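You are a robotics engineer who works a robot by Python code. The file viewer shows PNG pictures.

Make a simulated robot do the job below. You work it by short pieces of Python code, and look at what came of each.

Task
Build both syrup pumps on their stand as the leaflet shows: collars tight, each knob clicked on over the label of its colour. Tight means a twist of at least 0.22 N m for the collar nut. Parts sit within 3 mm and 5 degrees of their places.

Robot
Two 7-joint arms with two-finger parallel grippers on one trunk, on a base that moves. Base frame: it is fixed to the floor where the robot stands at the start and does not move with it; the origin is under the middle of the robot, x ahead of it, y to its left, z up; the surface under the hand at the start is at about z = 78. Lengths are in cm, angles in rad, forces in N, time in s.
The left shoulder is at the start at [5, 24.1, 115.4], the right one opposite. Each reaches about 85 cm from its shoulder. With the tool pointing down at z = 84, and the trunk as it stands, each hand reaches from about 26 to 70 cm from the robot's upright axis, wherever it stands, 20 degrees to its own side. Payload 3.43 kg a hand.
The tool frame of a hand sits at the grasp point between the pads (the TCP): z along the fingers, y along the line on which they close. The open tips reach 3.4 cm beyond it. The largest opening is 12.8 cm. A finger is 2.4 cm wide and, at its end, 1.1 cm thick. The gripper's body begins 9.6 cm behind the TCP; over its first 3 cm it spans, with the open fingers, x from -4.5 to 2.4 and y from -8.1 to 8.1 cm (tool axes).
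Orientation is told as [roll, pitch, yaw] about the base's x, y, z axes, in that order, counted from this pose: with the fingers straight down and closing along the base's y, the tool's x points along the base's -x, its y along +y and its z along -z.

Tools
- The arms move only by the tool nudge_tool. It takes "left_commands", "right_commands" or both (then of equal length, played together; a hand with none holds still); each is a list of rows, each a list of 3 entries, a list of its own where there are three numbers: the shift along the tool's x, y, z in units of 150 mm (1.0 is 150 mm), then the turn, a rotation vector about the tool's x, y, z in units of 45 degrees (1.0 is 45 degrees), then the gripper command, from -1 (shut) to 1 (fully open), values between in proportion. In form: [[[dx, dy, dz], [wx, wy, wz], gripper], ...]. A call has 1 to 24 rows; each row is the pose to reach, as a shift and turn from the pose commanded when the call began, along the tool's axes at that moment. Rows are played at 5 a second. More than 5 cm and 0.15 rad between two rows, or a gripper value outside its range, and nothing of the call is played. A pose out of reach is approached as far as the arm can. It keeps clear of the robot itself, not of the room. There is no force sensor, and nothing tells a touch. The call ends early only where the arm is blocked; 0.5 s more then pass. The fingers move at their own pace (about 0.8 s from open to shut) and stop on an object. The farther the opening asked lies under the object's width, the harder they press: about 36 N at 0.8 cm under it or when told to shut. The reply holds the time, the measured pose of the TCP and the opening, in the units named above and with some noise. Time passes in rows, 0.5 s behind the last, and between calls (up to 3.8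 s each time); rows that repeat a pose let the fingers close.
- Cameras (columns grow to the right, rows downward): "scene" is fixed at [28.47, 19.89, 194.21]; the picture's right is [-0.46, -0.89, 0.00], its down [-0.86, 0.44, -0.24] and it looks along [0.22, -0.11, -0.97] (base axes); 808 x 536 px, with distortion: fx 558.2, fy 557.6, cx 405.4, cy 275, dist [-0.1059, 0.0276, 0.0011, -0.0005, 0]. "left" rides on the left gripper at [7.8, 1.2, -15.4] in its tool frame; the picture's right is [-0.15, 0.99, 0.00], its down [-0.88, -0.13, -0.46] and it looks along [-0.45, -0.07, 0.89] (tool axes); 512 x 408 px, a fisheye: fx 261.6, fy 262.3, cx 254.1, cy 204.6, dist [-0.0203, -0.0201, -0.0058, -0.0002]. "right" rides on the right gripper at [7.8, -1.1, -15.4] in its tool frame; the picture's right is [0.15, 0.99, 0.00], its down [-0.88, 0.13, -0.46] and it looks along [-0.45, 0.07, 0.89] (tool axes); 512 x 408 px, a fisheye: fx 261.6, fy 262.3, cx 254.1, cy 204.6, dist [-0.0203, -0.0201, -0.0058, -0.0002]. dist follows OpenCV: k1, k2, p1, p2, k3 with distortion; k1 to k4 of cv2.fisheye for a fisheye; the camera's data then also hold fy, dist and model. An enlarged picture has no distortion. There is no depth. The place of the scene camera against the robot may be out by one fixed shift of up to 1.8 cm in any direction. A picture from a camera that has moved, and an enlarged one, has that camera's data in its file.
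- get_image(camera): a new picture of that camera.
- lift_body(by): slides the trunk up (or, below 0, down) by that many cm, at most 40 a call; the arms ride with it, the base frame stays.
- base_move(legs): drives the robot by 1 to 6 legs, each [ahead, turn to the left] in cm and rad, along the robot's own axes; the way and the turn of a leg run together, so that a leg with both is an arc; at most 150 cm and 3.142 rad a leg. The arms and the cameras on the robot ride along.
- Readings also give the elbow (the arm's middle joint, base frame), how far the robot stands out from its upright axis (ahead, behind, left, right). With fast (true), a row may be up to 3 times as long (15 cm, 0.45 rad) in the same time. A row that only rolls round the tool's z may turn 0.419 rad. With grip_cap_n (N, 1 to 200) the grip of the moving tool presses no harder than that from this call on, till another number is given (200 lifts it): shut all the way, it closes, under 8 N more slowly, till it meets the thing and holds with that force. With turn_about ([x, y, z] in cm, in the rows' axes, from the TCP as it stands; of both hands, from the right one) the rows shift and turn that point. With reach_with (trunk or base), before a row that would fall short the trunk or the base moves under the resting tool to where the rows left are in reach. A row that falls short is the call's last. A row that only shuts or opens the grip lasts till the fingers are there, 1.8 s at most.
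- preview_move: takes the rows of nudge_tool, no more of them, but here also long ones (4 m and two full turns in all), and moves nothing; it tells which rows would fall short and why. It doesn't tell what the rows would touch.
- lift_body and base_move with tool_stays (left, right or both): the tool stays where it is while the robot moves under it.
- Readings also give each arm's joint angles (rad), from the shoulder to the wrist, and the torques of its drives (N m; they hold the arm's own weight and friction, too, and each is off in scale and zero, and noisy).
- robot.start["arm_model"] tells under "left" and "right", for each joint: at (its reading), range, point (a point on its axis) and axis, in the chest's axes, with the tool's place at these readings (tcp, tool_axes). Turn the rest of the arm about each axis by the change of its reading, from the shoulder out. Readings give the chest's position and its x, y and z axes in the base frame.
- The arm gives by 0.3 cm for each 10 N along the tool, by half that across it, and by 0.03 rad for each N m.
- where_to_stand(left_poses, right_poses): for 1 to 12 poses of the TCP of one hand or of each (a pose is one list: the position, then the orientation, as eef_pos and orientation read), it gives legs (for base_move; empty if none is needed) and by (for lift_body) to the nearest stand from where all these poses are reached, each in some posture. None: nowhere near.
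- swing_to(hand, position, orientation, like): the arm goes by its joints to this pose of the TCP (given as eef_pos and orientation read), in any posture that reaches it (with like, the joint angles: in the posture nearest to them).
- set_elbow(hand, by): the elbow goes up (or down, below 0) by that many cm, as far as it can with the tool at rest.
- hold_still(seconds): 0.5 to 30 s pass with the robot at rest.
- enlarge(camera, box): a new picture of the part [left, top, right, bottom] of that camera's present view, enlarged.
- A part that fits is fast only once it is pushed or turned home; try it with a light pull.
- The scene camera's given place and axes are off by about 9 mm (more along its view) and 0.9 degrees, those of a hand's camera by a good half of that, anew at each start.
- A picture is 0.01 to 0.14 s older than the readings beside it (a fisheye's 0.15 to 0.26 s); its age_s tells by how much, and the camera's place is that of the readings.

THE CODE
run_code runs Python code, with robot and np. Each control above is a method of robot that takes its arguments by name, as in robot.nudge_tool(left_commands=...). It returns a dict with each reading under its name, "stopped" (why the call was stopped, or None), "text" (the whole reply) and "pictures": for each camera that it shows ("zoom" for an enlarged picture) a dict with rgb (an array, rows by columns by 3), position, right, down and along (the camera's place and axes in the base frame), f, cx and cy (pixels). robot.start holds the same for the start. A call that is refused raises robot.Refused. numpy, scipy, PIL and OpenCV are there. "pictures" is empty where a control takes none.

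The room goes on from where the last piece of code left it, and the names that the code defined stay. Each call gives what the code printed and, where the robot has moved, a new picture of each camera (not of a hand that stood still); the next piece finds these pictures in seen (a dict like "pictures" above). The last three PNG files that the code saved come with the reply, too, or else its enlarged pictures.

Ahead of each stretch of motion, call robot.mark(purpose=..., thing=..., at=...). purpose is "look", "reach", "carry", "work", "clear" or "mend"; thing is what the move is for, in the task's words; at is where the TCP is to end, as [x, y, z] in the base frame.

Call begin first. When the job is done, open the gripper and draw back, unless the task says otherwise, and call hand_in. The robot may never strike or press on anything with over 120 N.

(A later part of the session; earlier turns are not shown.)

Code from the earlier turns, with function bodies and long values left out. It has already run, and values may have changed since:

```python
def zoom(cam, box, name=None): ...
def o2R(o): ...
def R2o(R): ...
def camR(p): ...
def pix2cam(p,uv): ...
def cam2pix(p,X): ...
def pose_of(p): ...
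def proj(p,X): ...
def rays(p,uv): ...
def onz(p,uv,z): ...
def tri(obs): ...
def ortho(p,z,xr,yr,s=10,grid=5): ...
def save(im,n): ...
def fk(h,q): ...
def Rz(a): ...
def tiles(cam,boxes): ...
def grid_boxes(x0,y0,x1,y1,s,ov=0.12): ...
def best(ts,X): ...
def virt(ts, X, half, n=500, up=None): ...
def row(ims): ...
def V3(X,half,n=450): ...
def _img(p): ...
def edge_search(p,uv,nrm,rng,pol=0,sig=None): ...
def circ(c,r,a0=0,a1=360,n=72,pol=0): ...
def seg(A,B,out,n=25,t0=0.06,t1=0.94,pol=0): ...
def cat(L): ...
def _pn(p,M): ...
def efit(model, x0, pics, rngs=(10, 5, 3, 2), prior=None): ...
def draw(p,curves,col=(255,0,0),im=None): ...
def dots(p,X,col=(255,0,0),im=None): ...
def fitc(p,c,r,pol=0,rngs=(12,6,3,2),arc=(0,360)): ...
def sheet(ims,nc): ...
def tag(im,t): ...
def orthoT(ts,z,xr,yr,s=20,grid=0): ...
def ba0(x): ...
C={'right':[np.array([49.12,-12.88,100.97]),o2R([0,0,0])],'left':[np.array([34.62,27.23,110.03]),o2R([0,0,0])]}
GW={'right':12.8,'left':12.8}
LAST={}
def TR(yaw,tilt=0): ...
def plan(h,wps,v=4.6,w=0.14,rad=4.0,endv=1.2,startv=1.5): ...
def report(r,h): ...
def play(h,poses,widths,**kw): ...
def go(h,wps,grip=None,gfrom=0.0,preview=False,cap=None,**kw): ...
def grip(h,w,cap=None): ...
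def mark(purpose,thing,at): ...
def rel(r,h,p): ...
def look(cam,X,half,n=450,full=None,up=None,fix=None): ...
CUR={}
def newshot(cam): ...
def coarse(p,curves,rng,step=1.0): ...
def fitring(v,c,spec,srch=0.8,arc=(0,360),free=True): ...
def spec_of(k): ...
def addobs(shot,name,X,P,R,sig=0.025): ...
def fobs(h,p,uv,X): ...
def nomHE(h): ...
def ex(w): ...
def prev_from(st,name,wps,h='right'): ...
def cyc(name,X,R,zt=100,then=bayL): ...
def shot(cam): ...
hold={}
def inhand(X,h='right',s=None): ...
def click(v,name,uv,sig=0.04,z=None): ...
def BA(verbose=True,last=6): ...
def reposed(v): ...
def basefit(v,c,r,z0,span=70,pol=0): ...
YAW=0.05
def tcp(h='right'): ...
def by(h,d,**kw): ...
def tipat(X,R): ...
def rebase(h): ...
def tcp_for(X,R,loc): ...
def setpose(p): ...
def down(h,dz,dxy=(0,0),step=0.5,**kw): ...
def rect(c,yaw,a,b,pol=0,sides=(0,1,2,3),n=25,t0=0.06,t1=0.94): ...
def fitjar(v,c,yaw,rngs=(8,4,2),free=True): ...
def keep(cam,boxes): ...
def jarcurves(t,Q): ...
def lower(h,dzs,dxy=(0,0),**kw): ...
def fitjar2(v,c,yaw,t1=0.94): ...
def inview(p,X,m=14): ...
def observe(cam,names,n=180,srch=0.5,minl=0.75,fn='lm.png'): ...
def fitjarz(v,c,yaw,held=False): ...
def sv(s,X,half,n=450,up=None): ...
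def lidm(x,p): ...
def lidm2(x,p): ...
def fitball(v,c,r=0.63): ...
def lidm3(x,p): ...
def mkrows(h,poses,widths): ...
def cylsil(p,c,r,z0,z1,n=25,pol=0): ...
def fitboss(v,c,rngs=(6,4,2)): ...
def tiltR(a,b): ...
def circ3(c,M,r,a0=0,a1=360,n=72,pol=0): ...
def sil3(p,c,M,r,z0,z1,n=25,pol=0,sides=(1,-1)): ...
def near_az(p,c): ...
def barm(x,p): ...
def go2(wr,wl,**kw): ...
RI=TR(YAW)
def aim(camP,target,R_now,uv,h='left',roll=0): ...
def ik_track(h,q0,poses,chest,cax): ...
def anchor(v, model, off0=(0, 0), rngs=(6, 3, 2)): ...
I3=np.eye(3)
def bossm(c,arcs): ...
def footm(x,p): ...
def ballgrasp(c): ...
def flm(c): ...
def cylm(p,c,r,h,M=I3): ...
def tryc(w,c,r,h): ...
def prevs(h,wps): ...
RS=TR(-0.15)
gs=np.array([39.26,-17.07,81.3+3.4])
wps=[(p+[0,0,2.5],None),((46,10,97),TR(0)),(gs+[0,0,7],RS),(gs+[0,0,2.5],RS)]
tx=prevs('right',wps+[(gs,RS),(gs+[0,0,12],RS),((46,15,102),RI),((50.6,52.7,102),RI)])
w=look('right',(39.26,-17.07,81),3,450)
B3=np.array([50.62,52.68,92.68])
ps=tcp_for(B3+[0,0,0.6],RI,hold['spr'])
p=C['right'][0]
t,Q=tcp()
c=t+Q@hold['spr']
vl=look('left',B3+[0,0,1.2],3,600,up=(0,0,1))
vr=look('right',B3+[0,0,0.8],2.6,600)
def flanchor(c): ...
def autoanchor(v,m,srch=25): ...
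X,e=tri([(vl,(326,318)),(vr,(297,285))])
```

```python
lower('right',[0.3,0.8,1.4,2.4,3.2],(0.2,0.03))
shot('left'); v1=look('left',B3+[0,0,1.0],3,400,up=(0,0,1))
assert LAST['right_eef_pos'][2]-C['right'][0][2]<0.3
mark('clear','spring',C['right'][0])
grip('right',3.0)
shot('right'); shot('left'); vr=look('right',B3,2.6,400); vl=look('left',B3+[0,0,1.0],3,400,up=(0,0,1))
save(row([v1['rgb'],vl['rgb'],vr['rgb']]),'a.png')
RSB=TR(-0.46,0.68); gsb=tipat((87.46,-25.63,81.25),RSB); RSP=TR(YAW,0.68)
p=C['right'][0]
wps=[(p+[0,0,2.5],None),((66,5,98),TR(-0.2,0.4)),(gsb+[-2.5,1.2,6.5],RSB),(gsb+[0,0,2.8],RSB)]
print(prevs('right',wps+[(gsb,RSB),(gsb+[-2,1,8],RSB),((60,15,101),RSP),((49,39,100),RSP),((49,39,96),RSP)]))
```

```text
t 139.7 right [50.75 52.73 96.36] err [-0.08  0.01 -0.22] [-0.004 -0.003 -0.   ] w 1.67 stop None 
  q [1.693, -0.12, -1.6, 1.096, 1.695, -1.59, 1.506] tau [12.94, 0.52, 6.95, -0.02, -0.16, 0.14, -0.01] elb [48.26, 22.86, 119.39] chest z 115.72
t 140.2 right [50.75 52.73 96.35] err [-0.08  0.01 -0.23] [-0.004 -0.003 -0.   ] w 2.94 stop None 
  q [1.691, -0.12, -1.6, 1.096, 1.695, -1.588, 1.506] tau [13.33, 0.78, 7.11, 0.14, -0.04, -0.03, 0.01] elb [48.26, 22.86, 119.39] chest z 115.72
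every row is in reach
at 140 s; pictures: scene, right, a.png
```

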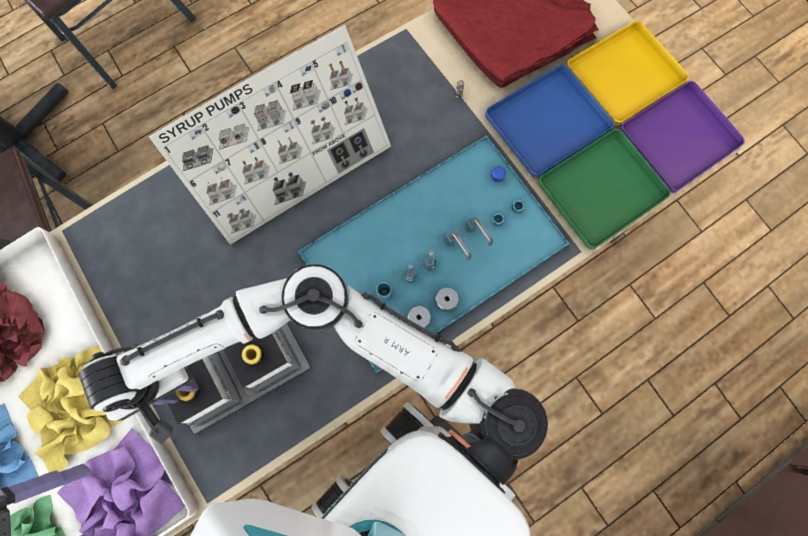

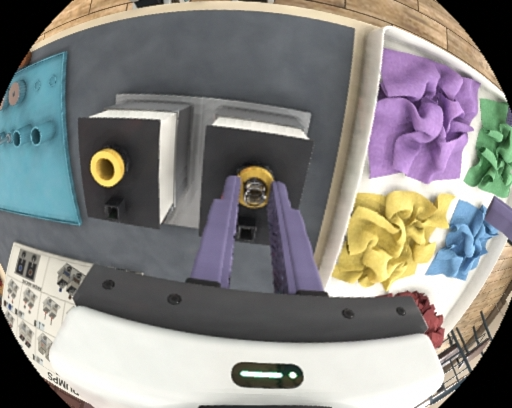

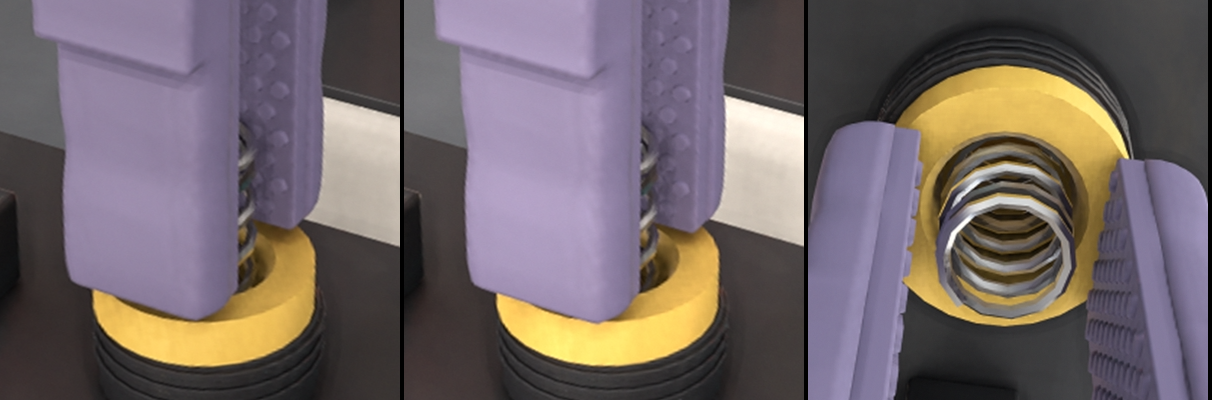

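```python
shot('right'); shot('left'); vr=look('right',B3,2.6,500); vl=look('left',B3+[0,0,1.0],3,500,up=(0,0,1))
save(row([vl['rgb'],vr['rgb']]),'a.png'); print(CUR['right']['age_s'])
```

```text
0.186
at 140 s; pictures: a.png
```

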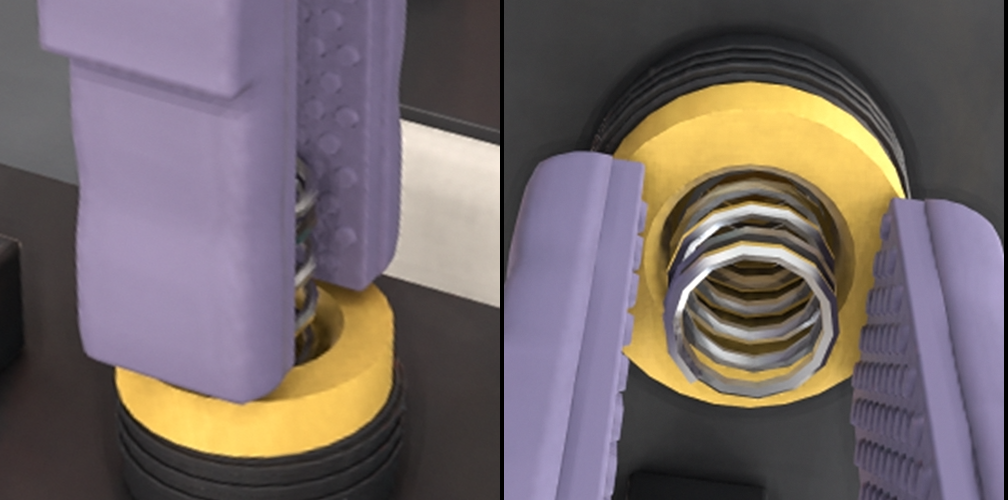

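```python
mark('clear','spring',C['right'][0]+[0,0,3])
lower('right',[-1.2,-3.0])
shot('right'); shot('left'); vr=look('right',B3,2.6,500); vl=look('left',B3+[0,0,1.0],3,500,up=(0,0,1))
save(row([vl['rgb'],vr['rgb']]),'a.png')
```

```text
t 141.0 right [50.76 52.84 99.46] err [-0.07  0.12 -0.12] [-0.004 -0.003 -0.   ] w 2.94 stop None 
  q [1.737, -0.124, -1.56, 1.075, 1.717, -1.642, 1.496] tau [13.03, 0.7, 6.86, -0.35, -0.12, -0.01, 0.02] elb [48.15, 22.83, 120.57] chest z 115.72
at 141 s; pictures: scene, right, a.png
```

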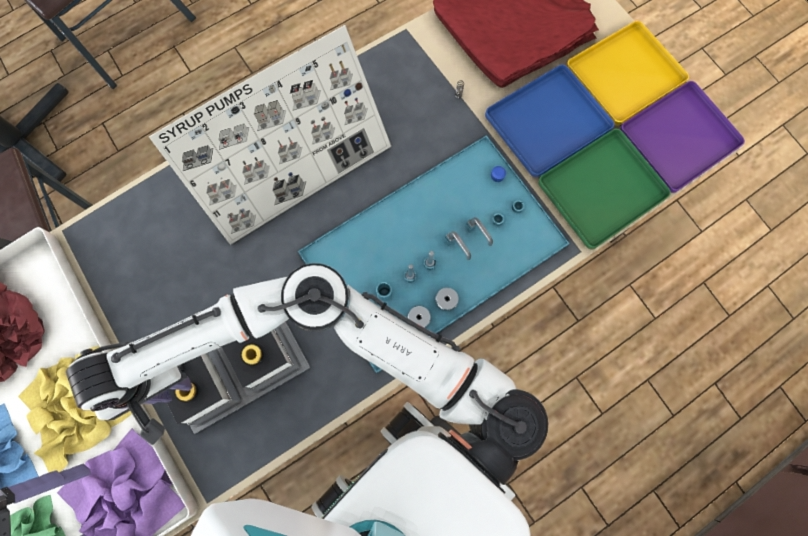

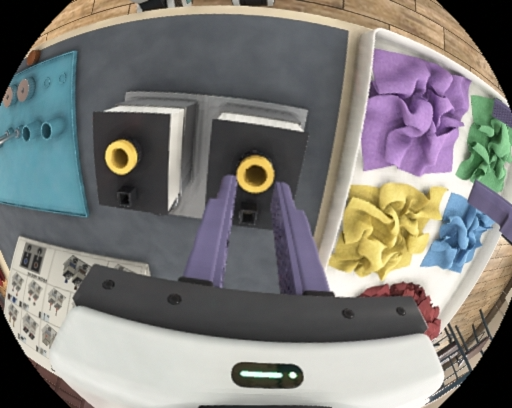

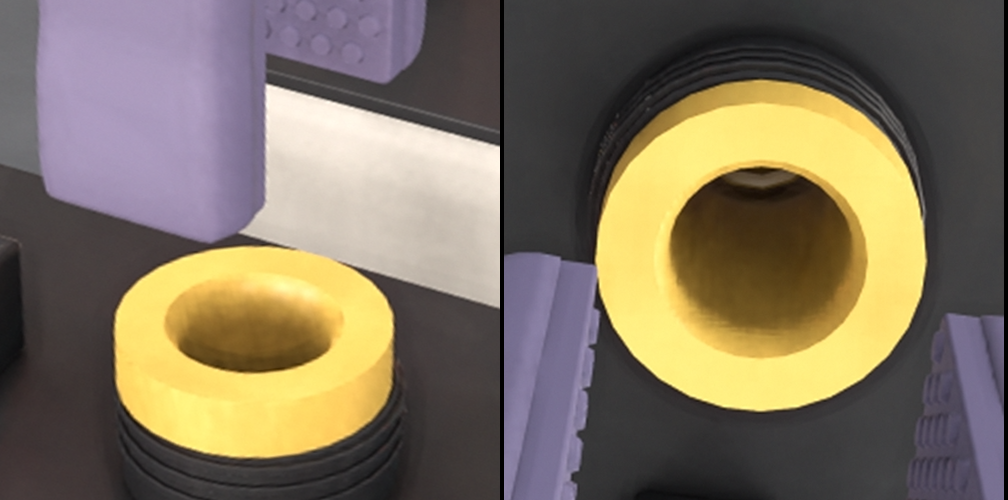

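```python
mark('reach','spring',gsb)
go('right',[((66,5,98),TR(-0.2,0.4)),(gsb+[-2.0,1.0,7],RSB),(gsb+[0,0,2.9],RSB)],grip=3.2,rad=4)
shot('right'); shot('left'); shot('scene')
SBb=np.array([87.46,-25.63,78.05])
w=look('right',SBb+[0,0,2.8],3.3,600); w2=look('left',SBb+[0,0,3.5],4,600,up=(0,0,1)); t,Q=tcp()
save(row([tryc(w,SBb,0.85,4.6),dots(w2,[t+Q@[s*1.17,-1.6,3.4] for s in(1,-1)]+[t+Q@[s*1.17,1.6,3.4] for s in(1,-1)],im=tryc(w2,SBb,0.85,4.6))]),'a.png'); print(inhand(SBb+[0,0,3.2]))
```

```text
t 145.9 right [ 85.67 -24.67  87.01] err [0.13 0.01 0.22] [-0.004 -0.001  0.001] w 3.14 stop None 
  q [1.45, 1.182, -1.829, 0.813, 1.386, -0.672, 0.648] tau [9.08, 1.68, 5.37, -1.12, -0.53, 0.82, 0.06] elb [43.49, -14.62, 113.64] chest z 115.86
[1.885 0.001 5.669]
at 146 s; pictures: scene, right, a.png
```

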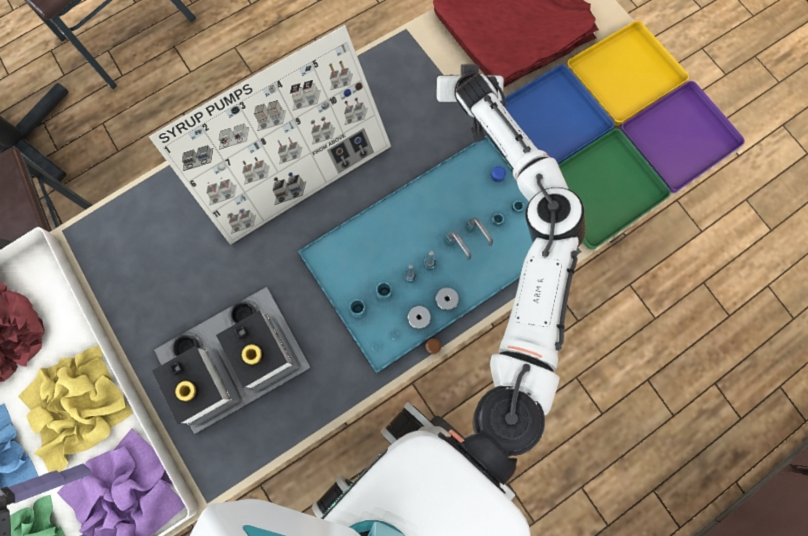

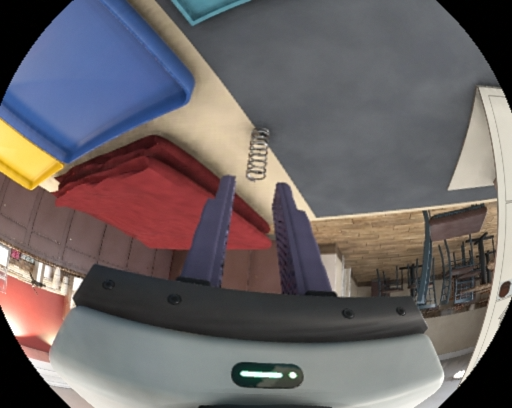

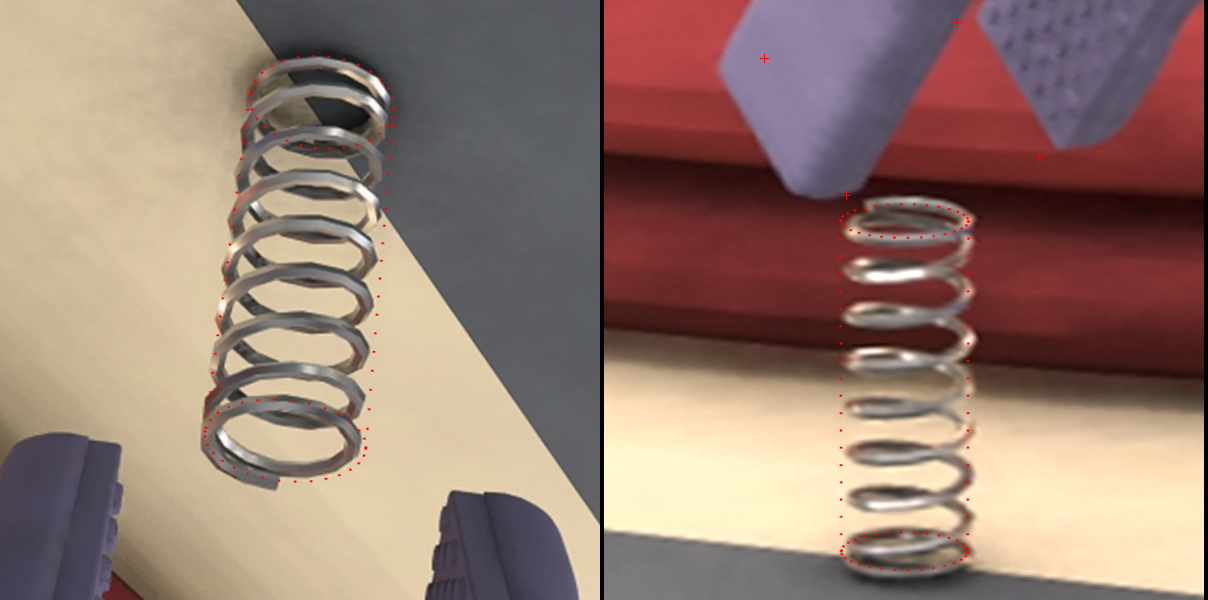

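```python
d=C['right'][1]@[0,-0.04,0]+Rz(-0.46)@[0.25,0,0]
lower('right',[1.3,2.4,3.0],d[:2])
grip('right',0,cap=12)
shot('right'); hold['spr']=inhand(SBb); print(hold['spr'])
w=look('right',SBb+[0,0,2.5],3,450); save(tryc(w,SBb,0.85,4.6),'b.png')
assert 1.4<LAST['right_grip_width']<1.85
B4=np.array([51.2,39.07,92.68]); ps=tcp_for(B4+[0,0,0.6],RSP,hold['spr']); p=C['right'][0]
mark('carry','spring',ps-[0,0,2.6])
go('right',[(p+[-1.5,0.7,8],RSB),((60,15,101),TR(-0.1,0.68)),(ps+[0,0,1.8],RSP),(ps,RSP)],rad=4)
shot('right'); shot('left'); t,Q=tcp(); c=t+Q@hold['spr']
vl=look('left',B4+[0,0,1.2],3,600,up=(0,0,1)); vr=look('right',B4+[0,0,1.2],3,600,up=(0,0,1))
save(row([draw(w,cylm(w,c,0.85,4.6),(0,0,255),draw(w,flm(B4)(w))) for w in(vl,vr)]),'a.png')
```

```text
t 146.9 right [ 85.86 -24.76  83.92] err [0.11 0.07 0.13] [-0.004 -0.001  0.001] w 3.14 stop None 
  q [1.353, 1.126, -1.812, 0.721, 1.443, -0.602, 0.618] tau [10.08, 2.94, 4.96, -1.34, -0.34, 0.67, -0.01] elb [44.23, -13.17, 112.44] chest z 115.86
t 148.5 right [ 85.86 -24.76  83.94] err [0.11 0.07 0.15] [-0.004 -0.001  0.001] w 1.64 stop None 
  q [1.354, 1.126, -1.812, 0.723, 1.442, -0.602, 0.62] tau [10.33, 3.13, 5.29, -1.43, -0.38, 0.69, 0.0] elb [44.23, -13.17, 112.44] chest z 115.86
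[2.19  0.033 5.661]
t 153.0 right [49.2  38.81 99.04] err [-0.15 -0.13 -0.02] [-0.002 -0.006  0.003] w 1.64 stop None 
  q [1.871, 0.175, -1.749, 2.114, 1.215, -1.73, 2.206] tau [9.94, 0.8, 7.11, -0.79, -0.84, -0.39, -0.02] elb [50.7, 14.36, 124.21] chest z 115.59
at 153 s; pictures: scene, right, b.png, a.png
```

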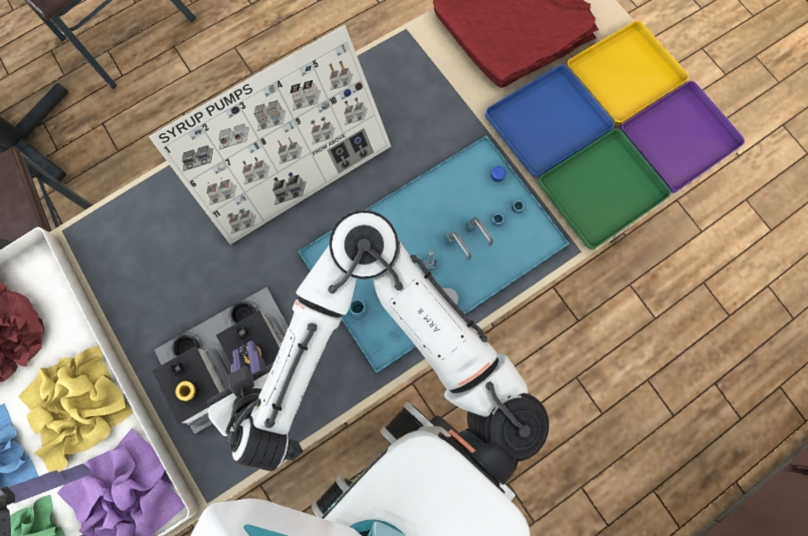

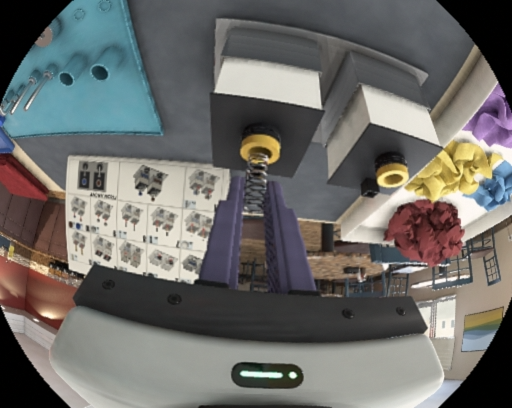

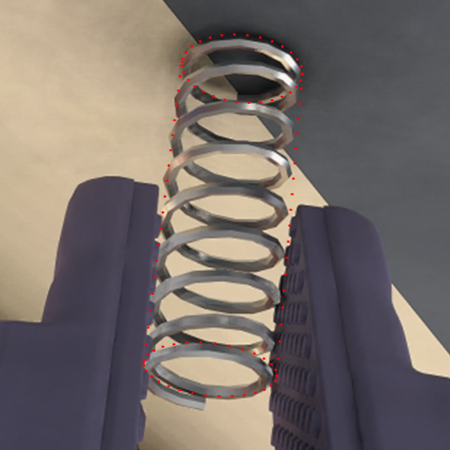

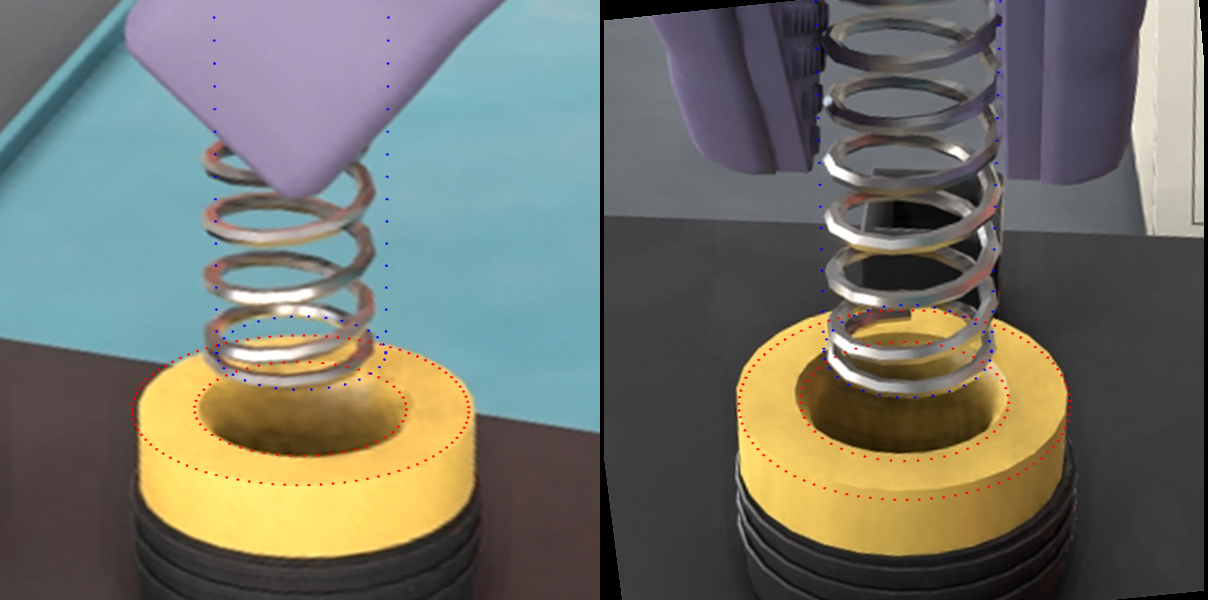

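```python
print(autoanchor(vl,flanchor(B4)),autoanchor(vr,flanchor(B4)))
X,e=tri([(vl,(289,350)),(vr,(307.5,350))]); d=X-B4; print(X,e,d)
t,Q=tcp(); low=(t+Q@[1.2,0,3.4])[2]; print('lowest fingertip',low)
assert abs(d[:2]).max()<0.35
dz=low-92.7-0.35
lower('right',[0.15,0.6,1.2,2.0,dz],-d[:2])
assert LAST['right_eef_pos'][2]-C['right'][0][2]<0.35
shot('left'); v1=look('left',B4+[0,0,1.0],3,400,up=(0,0,1))
mark('clear','spring',C['right'][0]+[0,0,3])
grip('right',3.0)
shot('right'); shot('left'); vr=look('right',B4+[0,0,1],3,400,up=(0,0,1)); vl=look('left',B4+[0,0,1.0],3,400,up=(0,0,1))
save(row([v1['rgb'],vl['rgb'],vr['rgb']]),'a.png')
```

```text
(array([6.4, 3. ]), 1.0) (array([-2.8, -6.7]), 0.97)
[51.391 38.966 93.186] [0.091, 0.091] [ 0.191 -0.104  0.506]
lowest fingertip 95.66382417445678
t 154.5 right [49.1  39.11 96.46] err [-0.06  0.06  0.02] [-0.002 -0.004  0.003] w 1.64 stop None 
  q [1.82, 0.154, -1.798, 2.114, 1.152, -1.714, 2.243] tau [10.26, 1.26, 6.9, -0.46, -0.74, -0.51, -0.03] elb [51.18, 14.42, 122.8] chest z 115.59
t 155.2 right [49.12 39.08 96.47] err [-0.04  0.03  0.03] [-0.002 -0.004  0.003] w 2.94 stop None 
  q [1.82, 0.155, -1.798, 2.114, 1.152, -1.714, 2.243] tau [10.32, 0.95, 7.17, -0.17, -0.73, -0.53, 0.07] elb [51.18, 14.42, 122.8] chest z 115.59
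at 155 s; pictures: scene, right, a.png
```

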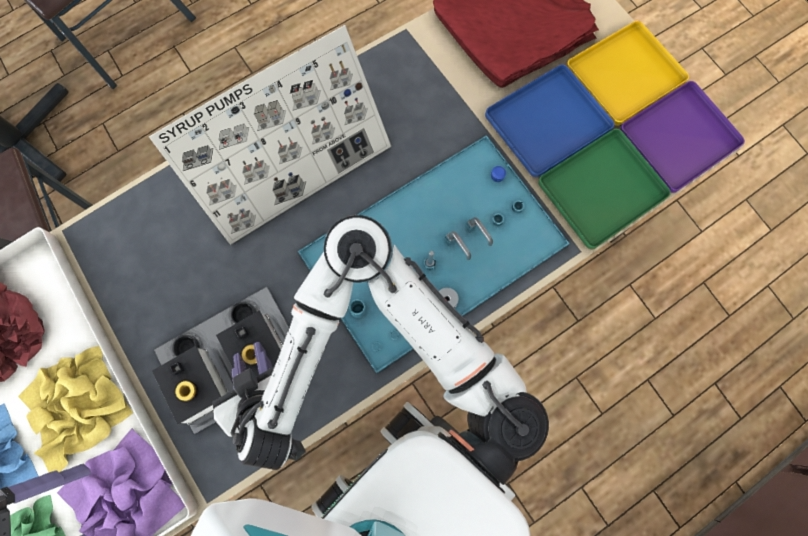

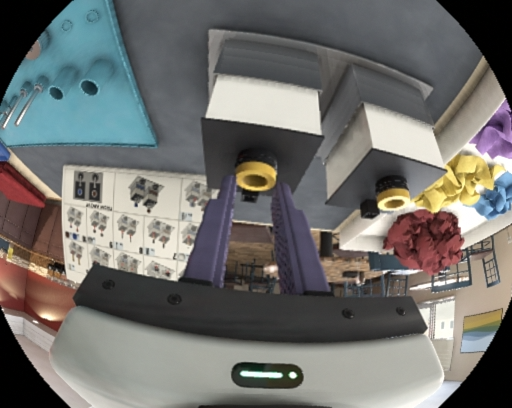

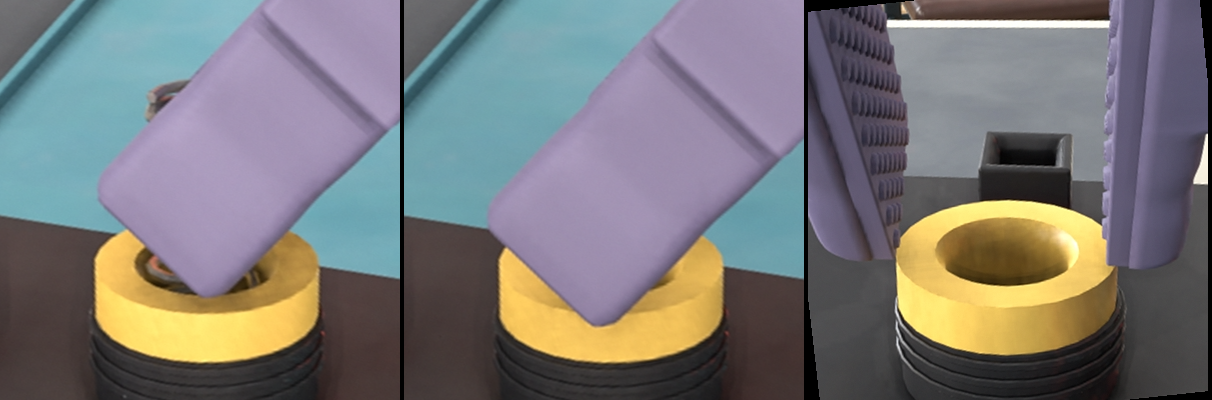

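```python
ims=[]; PIS={}
for k,c in [('p1',(53.52,4.96,87.2)),('p2',(54.06,0.0,87.2))]:
    vs=[sv(s,c,1.3,220) for s in (0,15,3)]
    m=lambda x,p:[circ3(x[:3],I3,0.37,n=30,pol=-1)]+sil3(p,x[:3],I3,x[3],-1.2,-0.25,10)
    for w in vs:
        try: o=coarse(w,m(np.r_[c,0.48],w),20,1); print(k,w['shot'],o,end=' ')
        except Exception as e: print(e)
    x,q=efit(m,[*c,0.48],vs,(10,5,3,2)); print(x,q); PIS[k]=x
    ims+=[draw(w,m(x,w)) for w in vs]
save(sheet(ims,6),'a.png')
w=look('right',(53.5,4.96,82.5),6,600,up=(0,0,1)); save(row([w['rgb'],sv(15,(53.5,4.96,80),2.2,600)['rgb']]),'b.png')
```

```text
p1 0 [-6.  2.] p1 15 [2. 5.] p1 3 [1. 1.] [53.559  4.988 87.242  0.496] {'inl': 0.5, 'rms': 0.39, 'n': 141}
p2 0 [-6.  2.] p2 15 [1. 5.] p2 3 [3. 5.] [54.1    0.019 87.25   0.5  ] {'inl': 0.54, 'rms': 0.45, 'n': 137}
at 155 s; pictures: a.png, b.png
```

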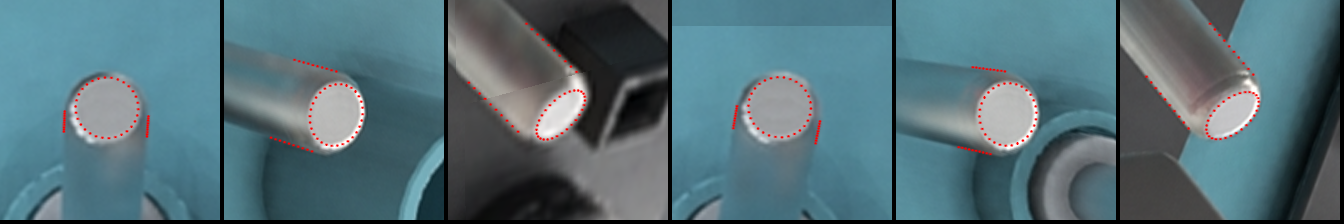

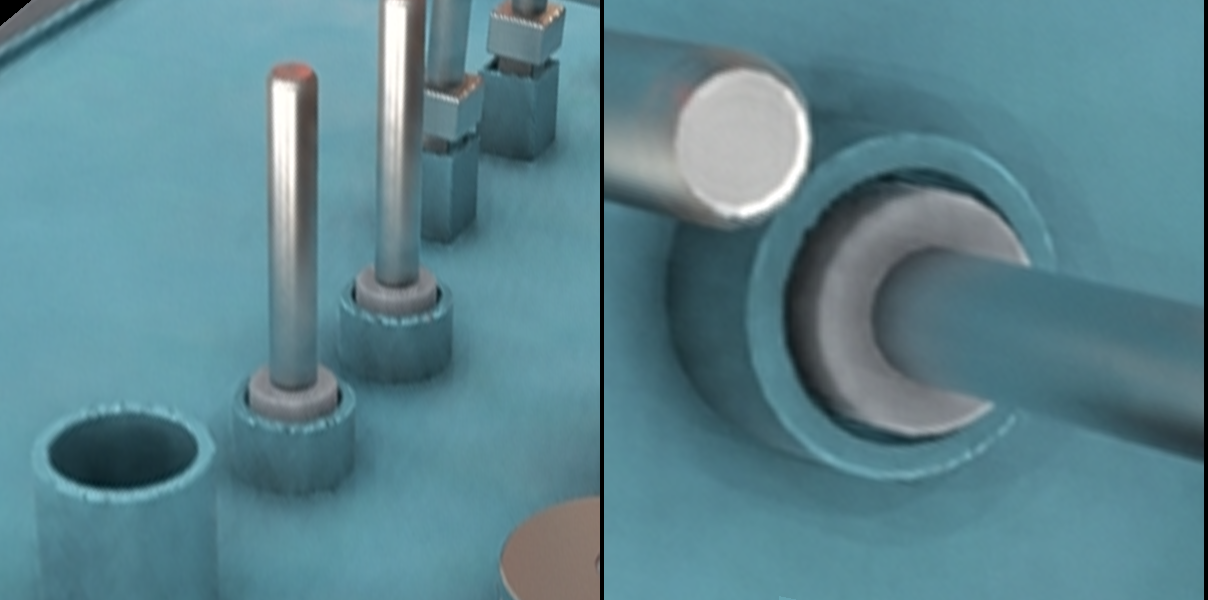

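```python
RPi=TR(0.105); gp=np.array([*PIS['p1'][:2],85.2+3.4]); p=C['right'][0]
mark('reach','piston',gp)
go('right',[(p+[0,0,3],None),(gp+[0,3,8.5],RPi),(gp+[0,0,5.5],RPi),(gp+[0,0,3.0],RPi)],grip=2.4,gfrom=1,rad=3)
shot('right'); observe('right',['col1','col2','h1','h2','r1','r2','sh1'],fn=None); BA(last=1)
w=look('right',PIS['p1'][:3]-[0,0,3],3,600)
def pism(p,top,M=I3): return [circ3(top,M,0.37,n=20)]+sil3(p,top,M,0.5,-7,-0.2,25)+[circ3(top+M@[0,0,-7.1],M,0.9,n=40)]
save(draw(w,pism(w,PIS['p1'][:3])),'a.png'); print(inhand(PIS['p1'][:3]))
```

```text
t 158.3 right [53.58  4.98 91.63] err [ 0.02 -0.01  0.03] [-0.004 -0.004 -0.   ] w 2.63 stop None 
  q [1.71, 1.471, -1.73, 2.173, 1.566, -1.546, 0.935] tau [5.42, -0.7, 7.25, 0.21, 0.04, 0.09, -0.02] elb [36.51, -19.57, 116.05] chest z 115.54
HE l [ 0.487 -0.205 -0.31  -0.006  0.006  0.002] r [ 1.038 -0.16  -0.43  -0.005 -0.001 -0.001] sd [0.025 0.016 0.049] fing [1.17  3.4   0.063]
off {('left', 1): [0.036, -0.068, -0.033, 0.0], ('right', 1): [-0.017, -0.014, -0.008, 0.001]}
  87 right true-read [-0.092  0.004 -0.045 -0.001  0.     0.003] true-cmd [-0.07 -0.   -0.02]
worst [(6, 'oRFR', 0.08), (13, 'oRFR', 0.08), (13, 'cup3', 0.04), (5, 'barB', 0.04), (0, 'boss2', 0.04), (6, 'oRNL', 0.06)] median 0.015
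[-0.055  0.017  4.343]
at 158 s; pictures: scene, right, a.png
```

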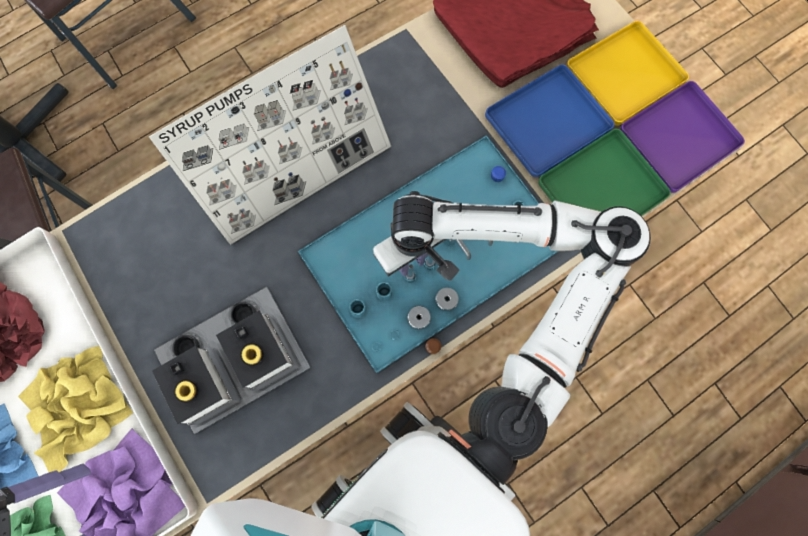

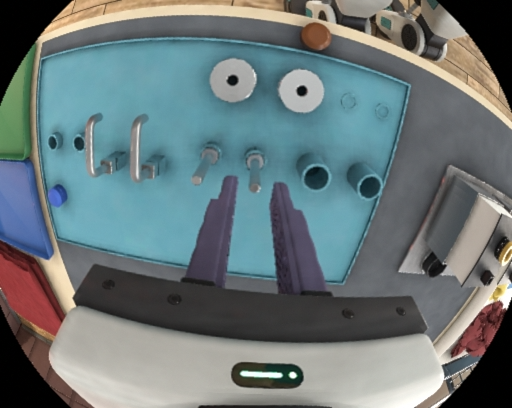

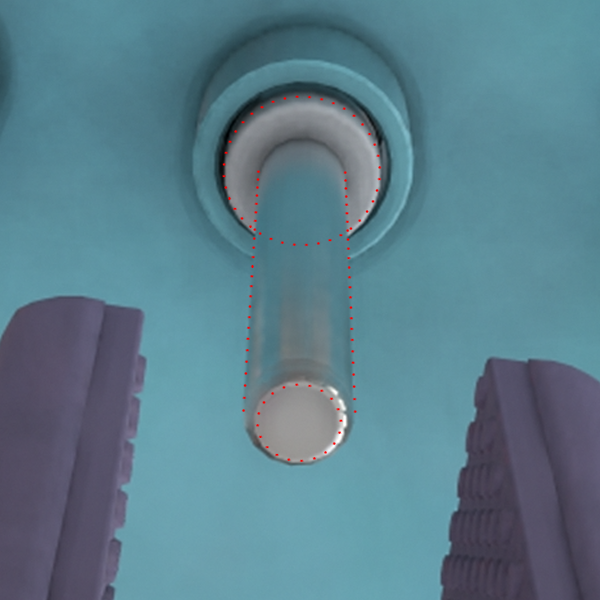

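```python
sP1=keep('right',[[70,105,175,195],[295,15,340,60],[40,180,78,215]])
lower('right',[1.4,2.5,3.0],(0.05,0.01))
grip('right',0,cap=20)
shot('right'); hold['pis']=inhand(PIS['p1'][:3]-[0,0,8.85]); print(hold['pis'])
assert 0.7<LAST['right_grip_width']<1.15
ps=tcp_for(B3+[0,0,0.6],RI,hold['pis']); p=C['right'][0]
mark('carry','piston',ps-[0,0,4.9])
go('right',[(p+[0,0,4],RPi),((52.5,20,105),RI),(ps+[0,0,1.6],RI),(ps,RI)],rad=4)
shot('right'); shot('left'); t,Q=tcp(); c=t+Q@hold['pis']
vl=look('left',B3+[0,0,1.2],3,600,up=(0,0,1)); vr=look('right',B3+[0,0,0.8],2.4,600)
save(row([draw(w,cylm(w,c,0.9,1.8),(0,0,255),draw(w,flm(B3)(w))) for w in(vl,vr)]),'a.png')
```

```text
t 159.6 right [53.62  5.02 88.6 ] err [ 0.01  0.02 -0.  ] [-0.004 -0.002 -0.   ] w 2.38 stop None 
  q [1.641, 1.461, -1.78, 2.162, 1.496, -1.452, 0.941] tau [5.56, -0.95, 7.16, 1.11, -0.12, 0.04, 0.04] elb [37.08, -19.56, 115.85] chest z 116.11
t 160.9 right [53.61  5.01 88.59] err [ 0.    0.01 -0.01] [-0.004 -0.002 -0.   ] w 0.86 stop None 
  q [1.641, 1.461, -1.78, 2.162, 1.496, -1.452, 0.941] tau [5.63, -0.67, 7.24, 0.72, -0.08, 0.04, 0.0] elb [37.08, -19.56, 115.85] chest z 116.11
[ 0.072  0.034 10.206]
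t 164.4 right [ 50.52  52.72 103.23] err [-0.17  0.07 -0.26] [-0.004 -0.001  0.007] w 0.86 stop None 
  q [1.871, -0.141, -1.641, 1.031, 1.881, -1.632, 1.456] tau [13.66, 2.33, 6.59, -0.77, -0.13, 0.13, 0.04] elb [47.08, 23.27, 124.67] chest z 115.71
at 164 s; pictures: scene, right, a.png
```

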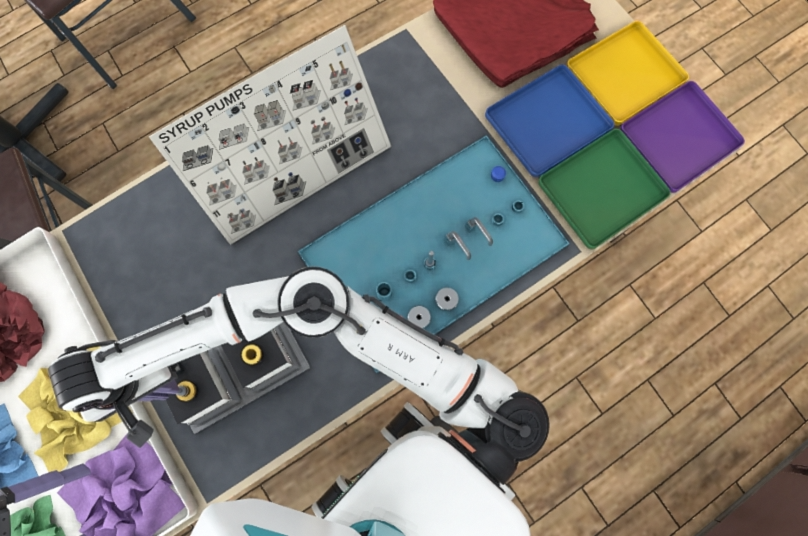

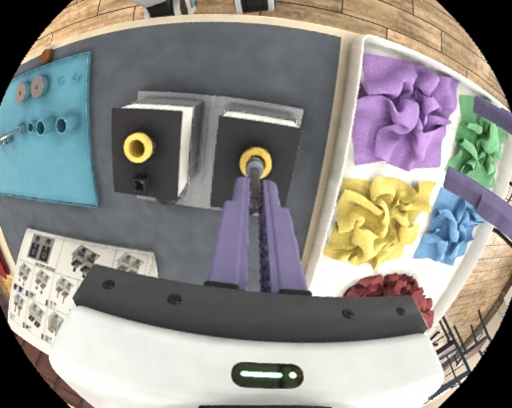

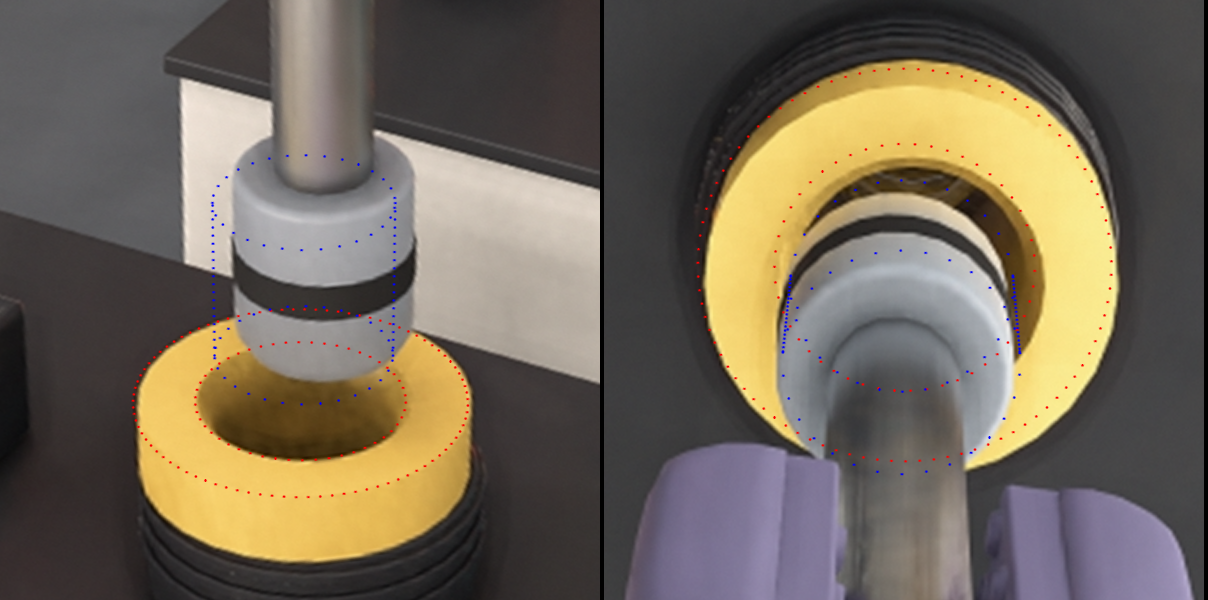

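```python
def headm(x,p):
    c=x[:3]; M=tiltR(x[3],x[4]); a=near_az(p,c); P=pose_of(p)[0]; steep=(P[2]-c[2])/np.linalg.norm(P-c)>0.8
    out=[circ3(c,M,0.9,a-60,a+60,30,1),circ3(c+M@[0,0,x[5]],M,0.9,a-60,a+60,30,-1)]
    if steep: return out+sil3(p,c,M,0.9,0.4,0.9,12)
    return out+sil3(p,c,M,0.9,0.0,0.9,15)+sil3(p,c,M,0.5,2.2,2.7,8)
def fithead(vl,vr,B,ul,ur):
    print(autoanchor(vl,flanchor(B)),autoanchor(vr,flanchor(B)))
    X,e=tri([(vl,ul),(vr,ur)]); print(X,e)
    x,q=efit(headm,[*X,0,0,0.36],[vl,vr],(10,5,3,2),prior=lambda y:y[3:5]*100); print(x,q,'offset',x[:3]-B)
    save(row([draw(w,headm(x,w),(0,0,255),draw(w,flanchor(B)(w))) for w in(vl,vr)]),'a.png'); return x
x=fithead(vl,vr,B3,(324,273),(291,320))
```

```text
(array([3.8, 1.3]), 1.0) (array([ 6.9, 15.9]), 0.98)
[50.461 52.524 94.175] [0.017, 0.017]
[50.475 52.523 94.196 -0.005  0.013  0.399] {'inl': 0.83, 'rms': 0.5, 'n': 192} offset [-0.145 -0.157  1.516]
at 164 s; pictures: a.png
```

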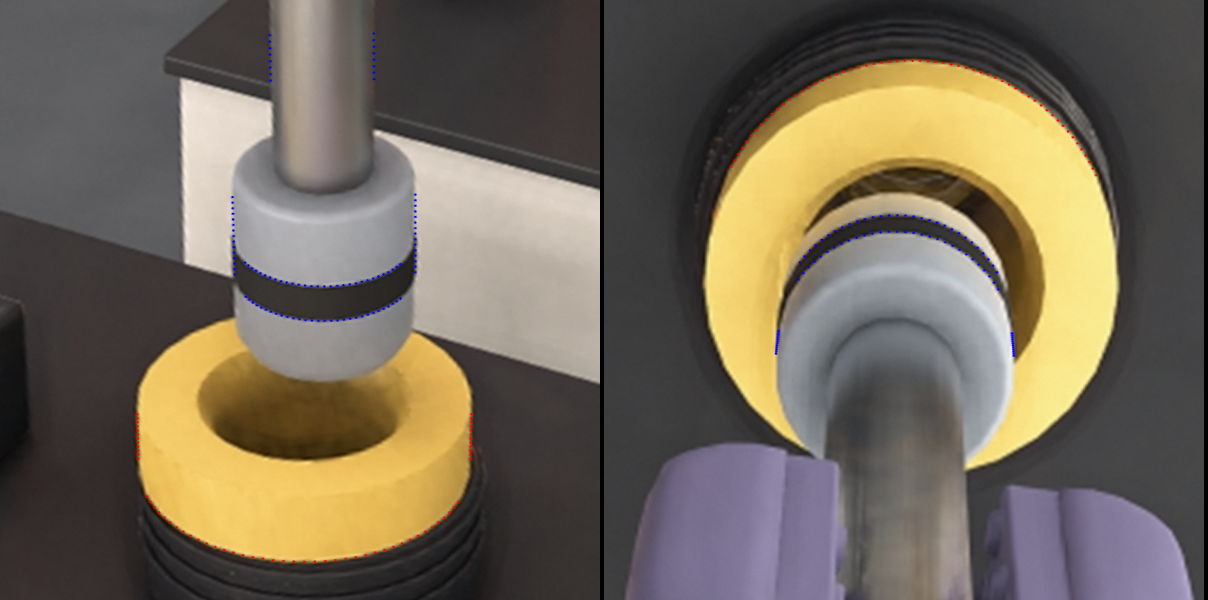

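```python
def corrected(h,pivot,dxy,w):
    p,R=C[h]; Q=ex(w); return pivot+Q@(p-pivot)+[dxy[0],dxy[1],0],Q@R
def insert(h,p,R,dzs,**kw): return play(h,[(p-[0,0,d],R,0) for d in dzs],[GW[h]]*len(dzs),**kw)
p,R_=corrected('right',x[:3],-(x[:2]-B3[:2]),[0.003,-0.008,0])
insert('right',p,R_,[0.15,0.5,0.9,1.4,2.2,3.2,4.2,4.9])
shot('left'); shot('right'); vl=look('left',B3+[0,0,1.5],3.5,500,up=(0,0,1)); vr=look('right',B3+[0,0,0.8],2.4,500)
save(row([vl['rgb'],vr['rgb']]),'a.png')
```

```text
t 166.3 right [50.77 52.76 98.65] err [ 0.01 -0.02  0.06] [ 0.     0.003 -0.001] w 0.86 stop None 
  q [1.787, -0.124, -1.677, 1.093, 1.817, -1.552, 1.496] tau [12.64, 1.66, 6.25, -0.81, -0.23, 0.14, 0.08] elb [47.73, 22.5, 122.02] chest z 115.71
at 166 s; pictures: scene, right, a.png
```

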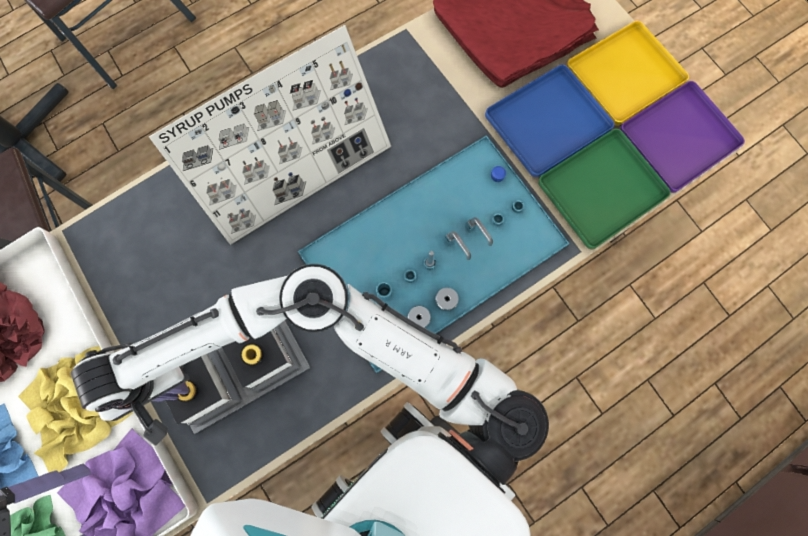

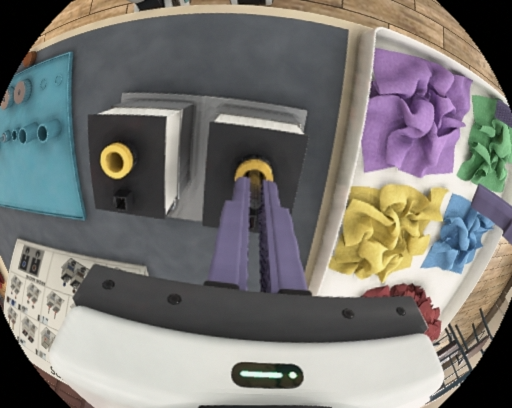

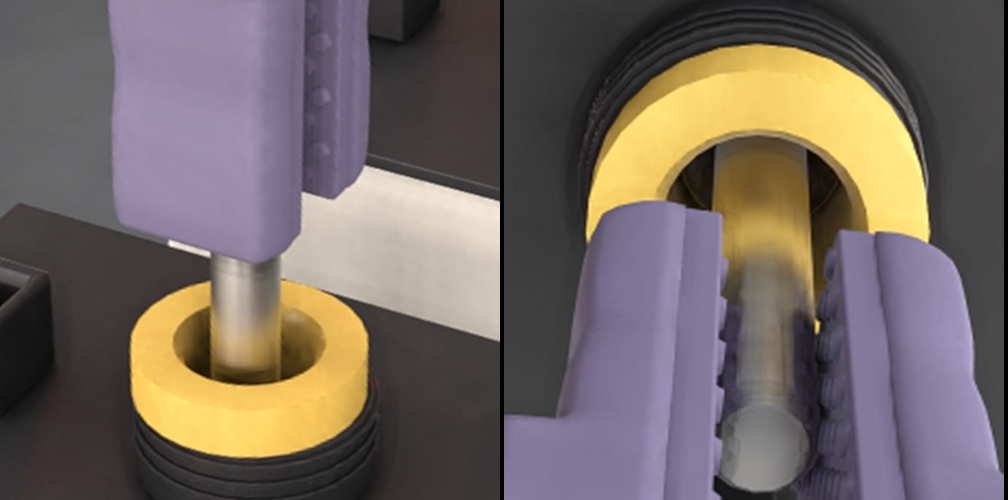

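```python
p=C['right'][0]
mark('clear','piston',p+[0,0,4])
grip('right',2.4)
gp=np.array([*PIS['p2'][:2],85.2+3.4])
mark('reach','piston',gp)
go('right',[(p+[0,0,5.5],RI),(gp+[0,8,11],RPi),(gp+[0,0,6],RPi),(gp+[0,0,3.0],RPi)],rad=2.2)
shot('right'); shot('left'); shot('scene'); observe('right',['col1','col2','h1','h2','r1','sh1'],fn=None); BA(last=1)
w=look('right',PIS['p2'][:3]-[0,0,3],3,500)
vl=look('left',B3+[0,0,2.2],3.5,500,up=(0,0,1)); vs_=look('scene',B3+[0,0,2.2],3,500)
save(row([draw(w,pism(w,PIS['p2'][:3]))]+[draw(u,pism(u,B3+[0,0,4.55])[:3]) for u in (vl,vs_)]),'a.png'); print(inhand(PIS['p2'][:3]))
```

```text
t 166.9 right [50.76 52.76 98.64] err [-0.   -0.02  0.05] [-0.003 -0.004 -0.003] w 2.33 stop None 
  q [1.791, -0.127, -1.681, 1.094, 1.813, -1.552, 1.499] tau [13.1, 1.1, 6.86, -0.69, -0.14, 0.04, 0.09] elb [48.02, 22.83, 122.3] chest z 115.71
t 170.5 right [54.15  0.03 91.55] err [ 0.05  0.01 -0.05] [-0.001 -0.006  0.005] w 2.33 stop None 
  q [1.709, 1.599, -1.73, 2.128, 1.55, -1.553, 0.763] tau [5.09, -1.77, 7.33, 1.09, -0.19, -0.03, 0.07] elb [33.18, -21.45, 115.61] chest z 115.96
HE l [ 0.489 -0.211 -0.306 -0.006  0.006  0.002] r [ 1.039 -0.161 -0.429 -0.005 -0.001 -0.001] sd [0.025 0.016 0.049] fing [1.17  3.404 0.064]
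off {('left', 1): [0.035, -0.072, -0.033, 0.0], ('right', 1): [-0.017, -0.012, -0.008, 0.0]}
  93 right true-read [-0.123 -0.001  0.221  0.     0.001  0.001] true-cmd [-0.07  0.01  0.17]
worst [(6, 'oRFR', 0.08), (13, 'oRFR', 0.08), (13, 'cup3', 0.04), (5, 'barB', 0.04), (0, 'boss2', 0.04), (6, 'oRNL', 0.06)] median 0.016
[-0.048 -0.011  4.522]
at 171 s; pictures: scene, right, a.png
```

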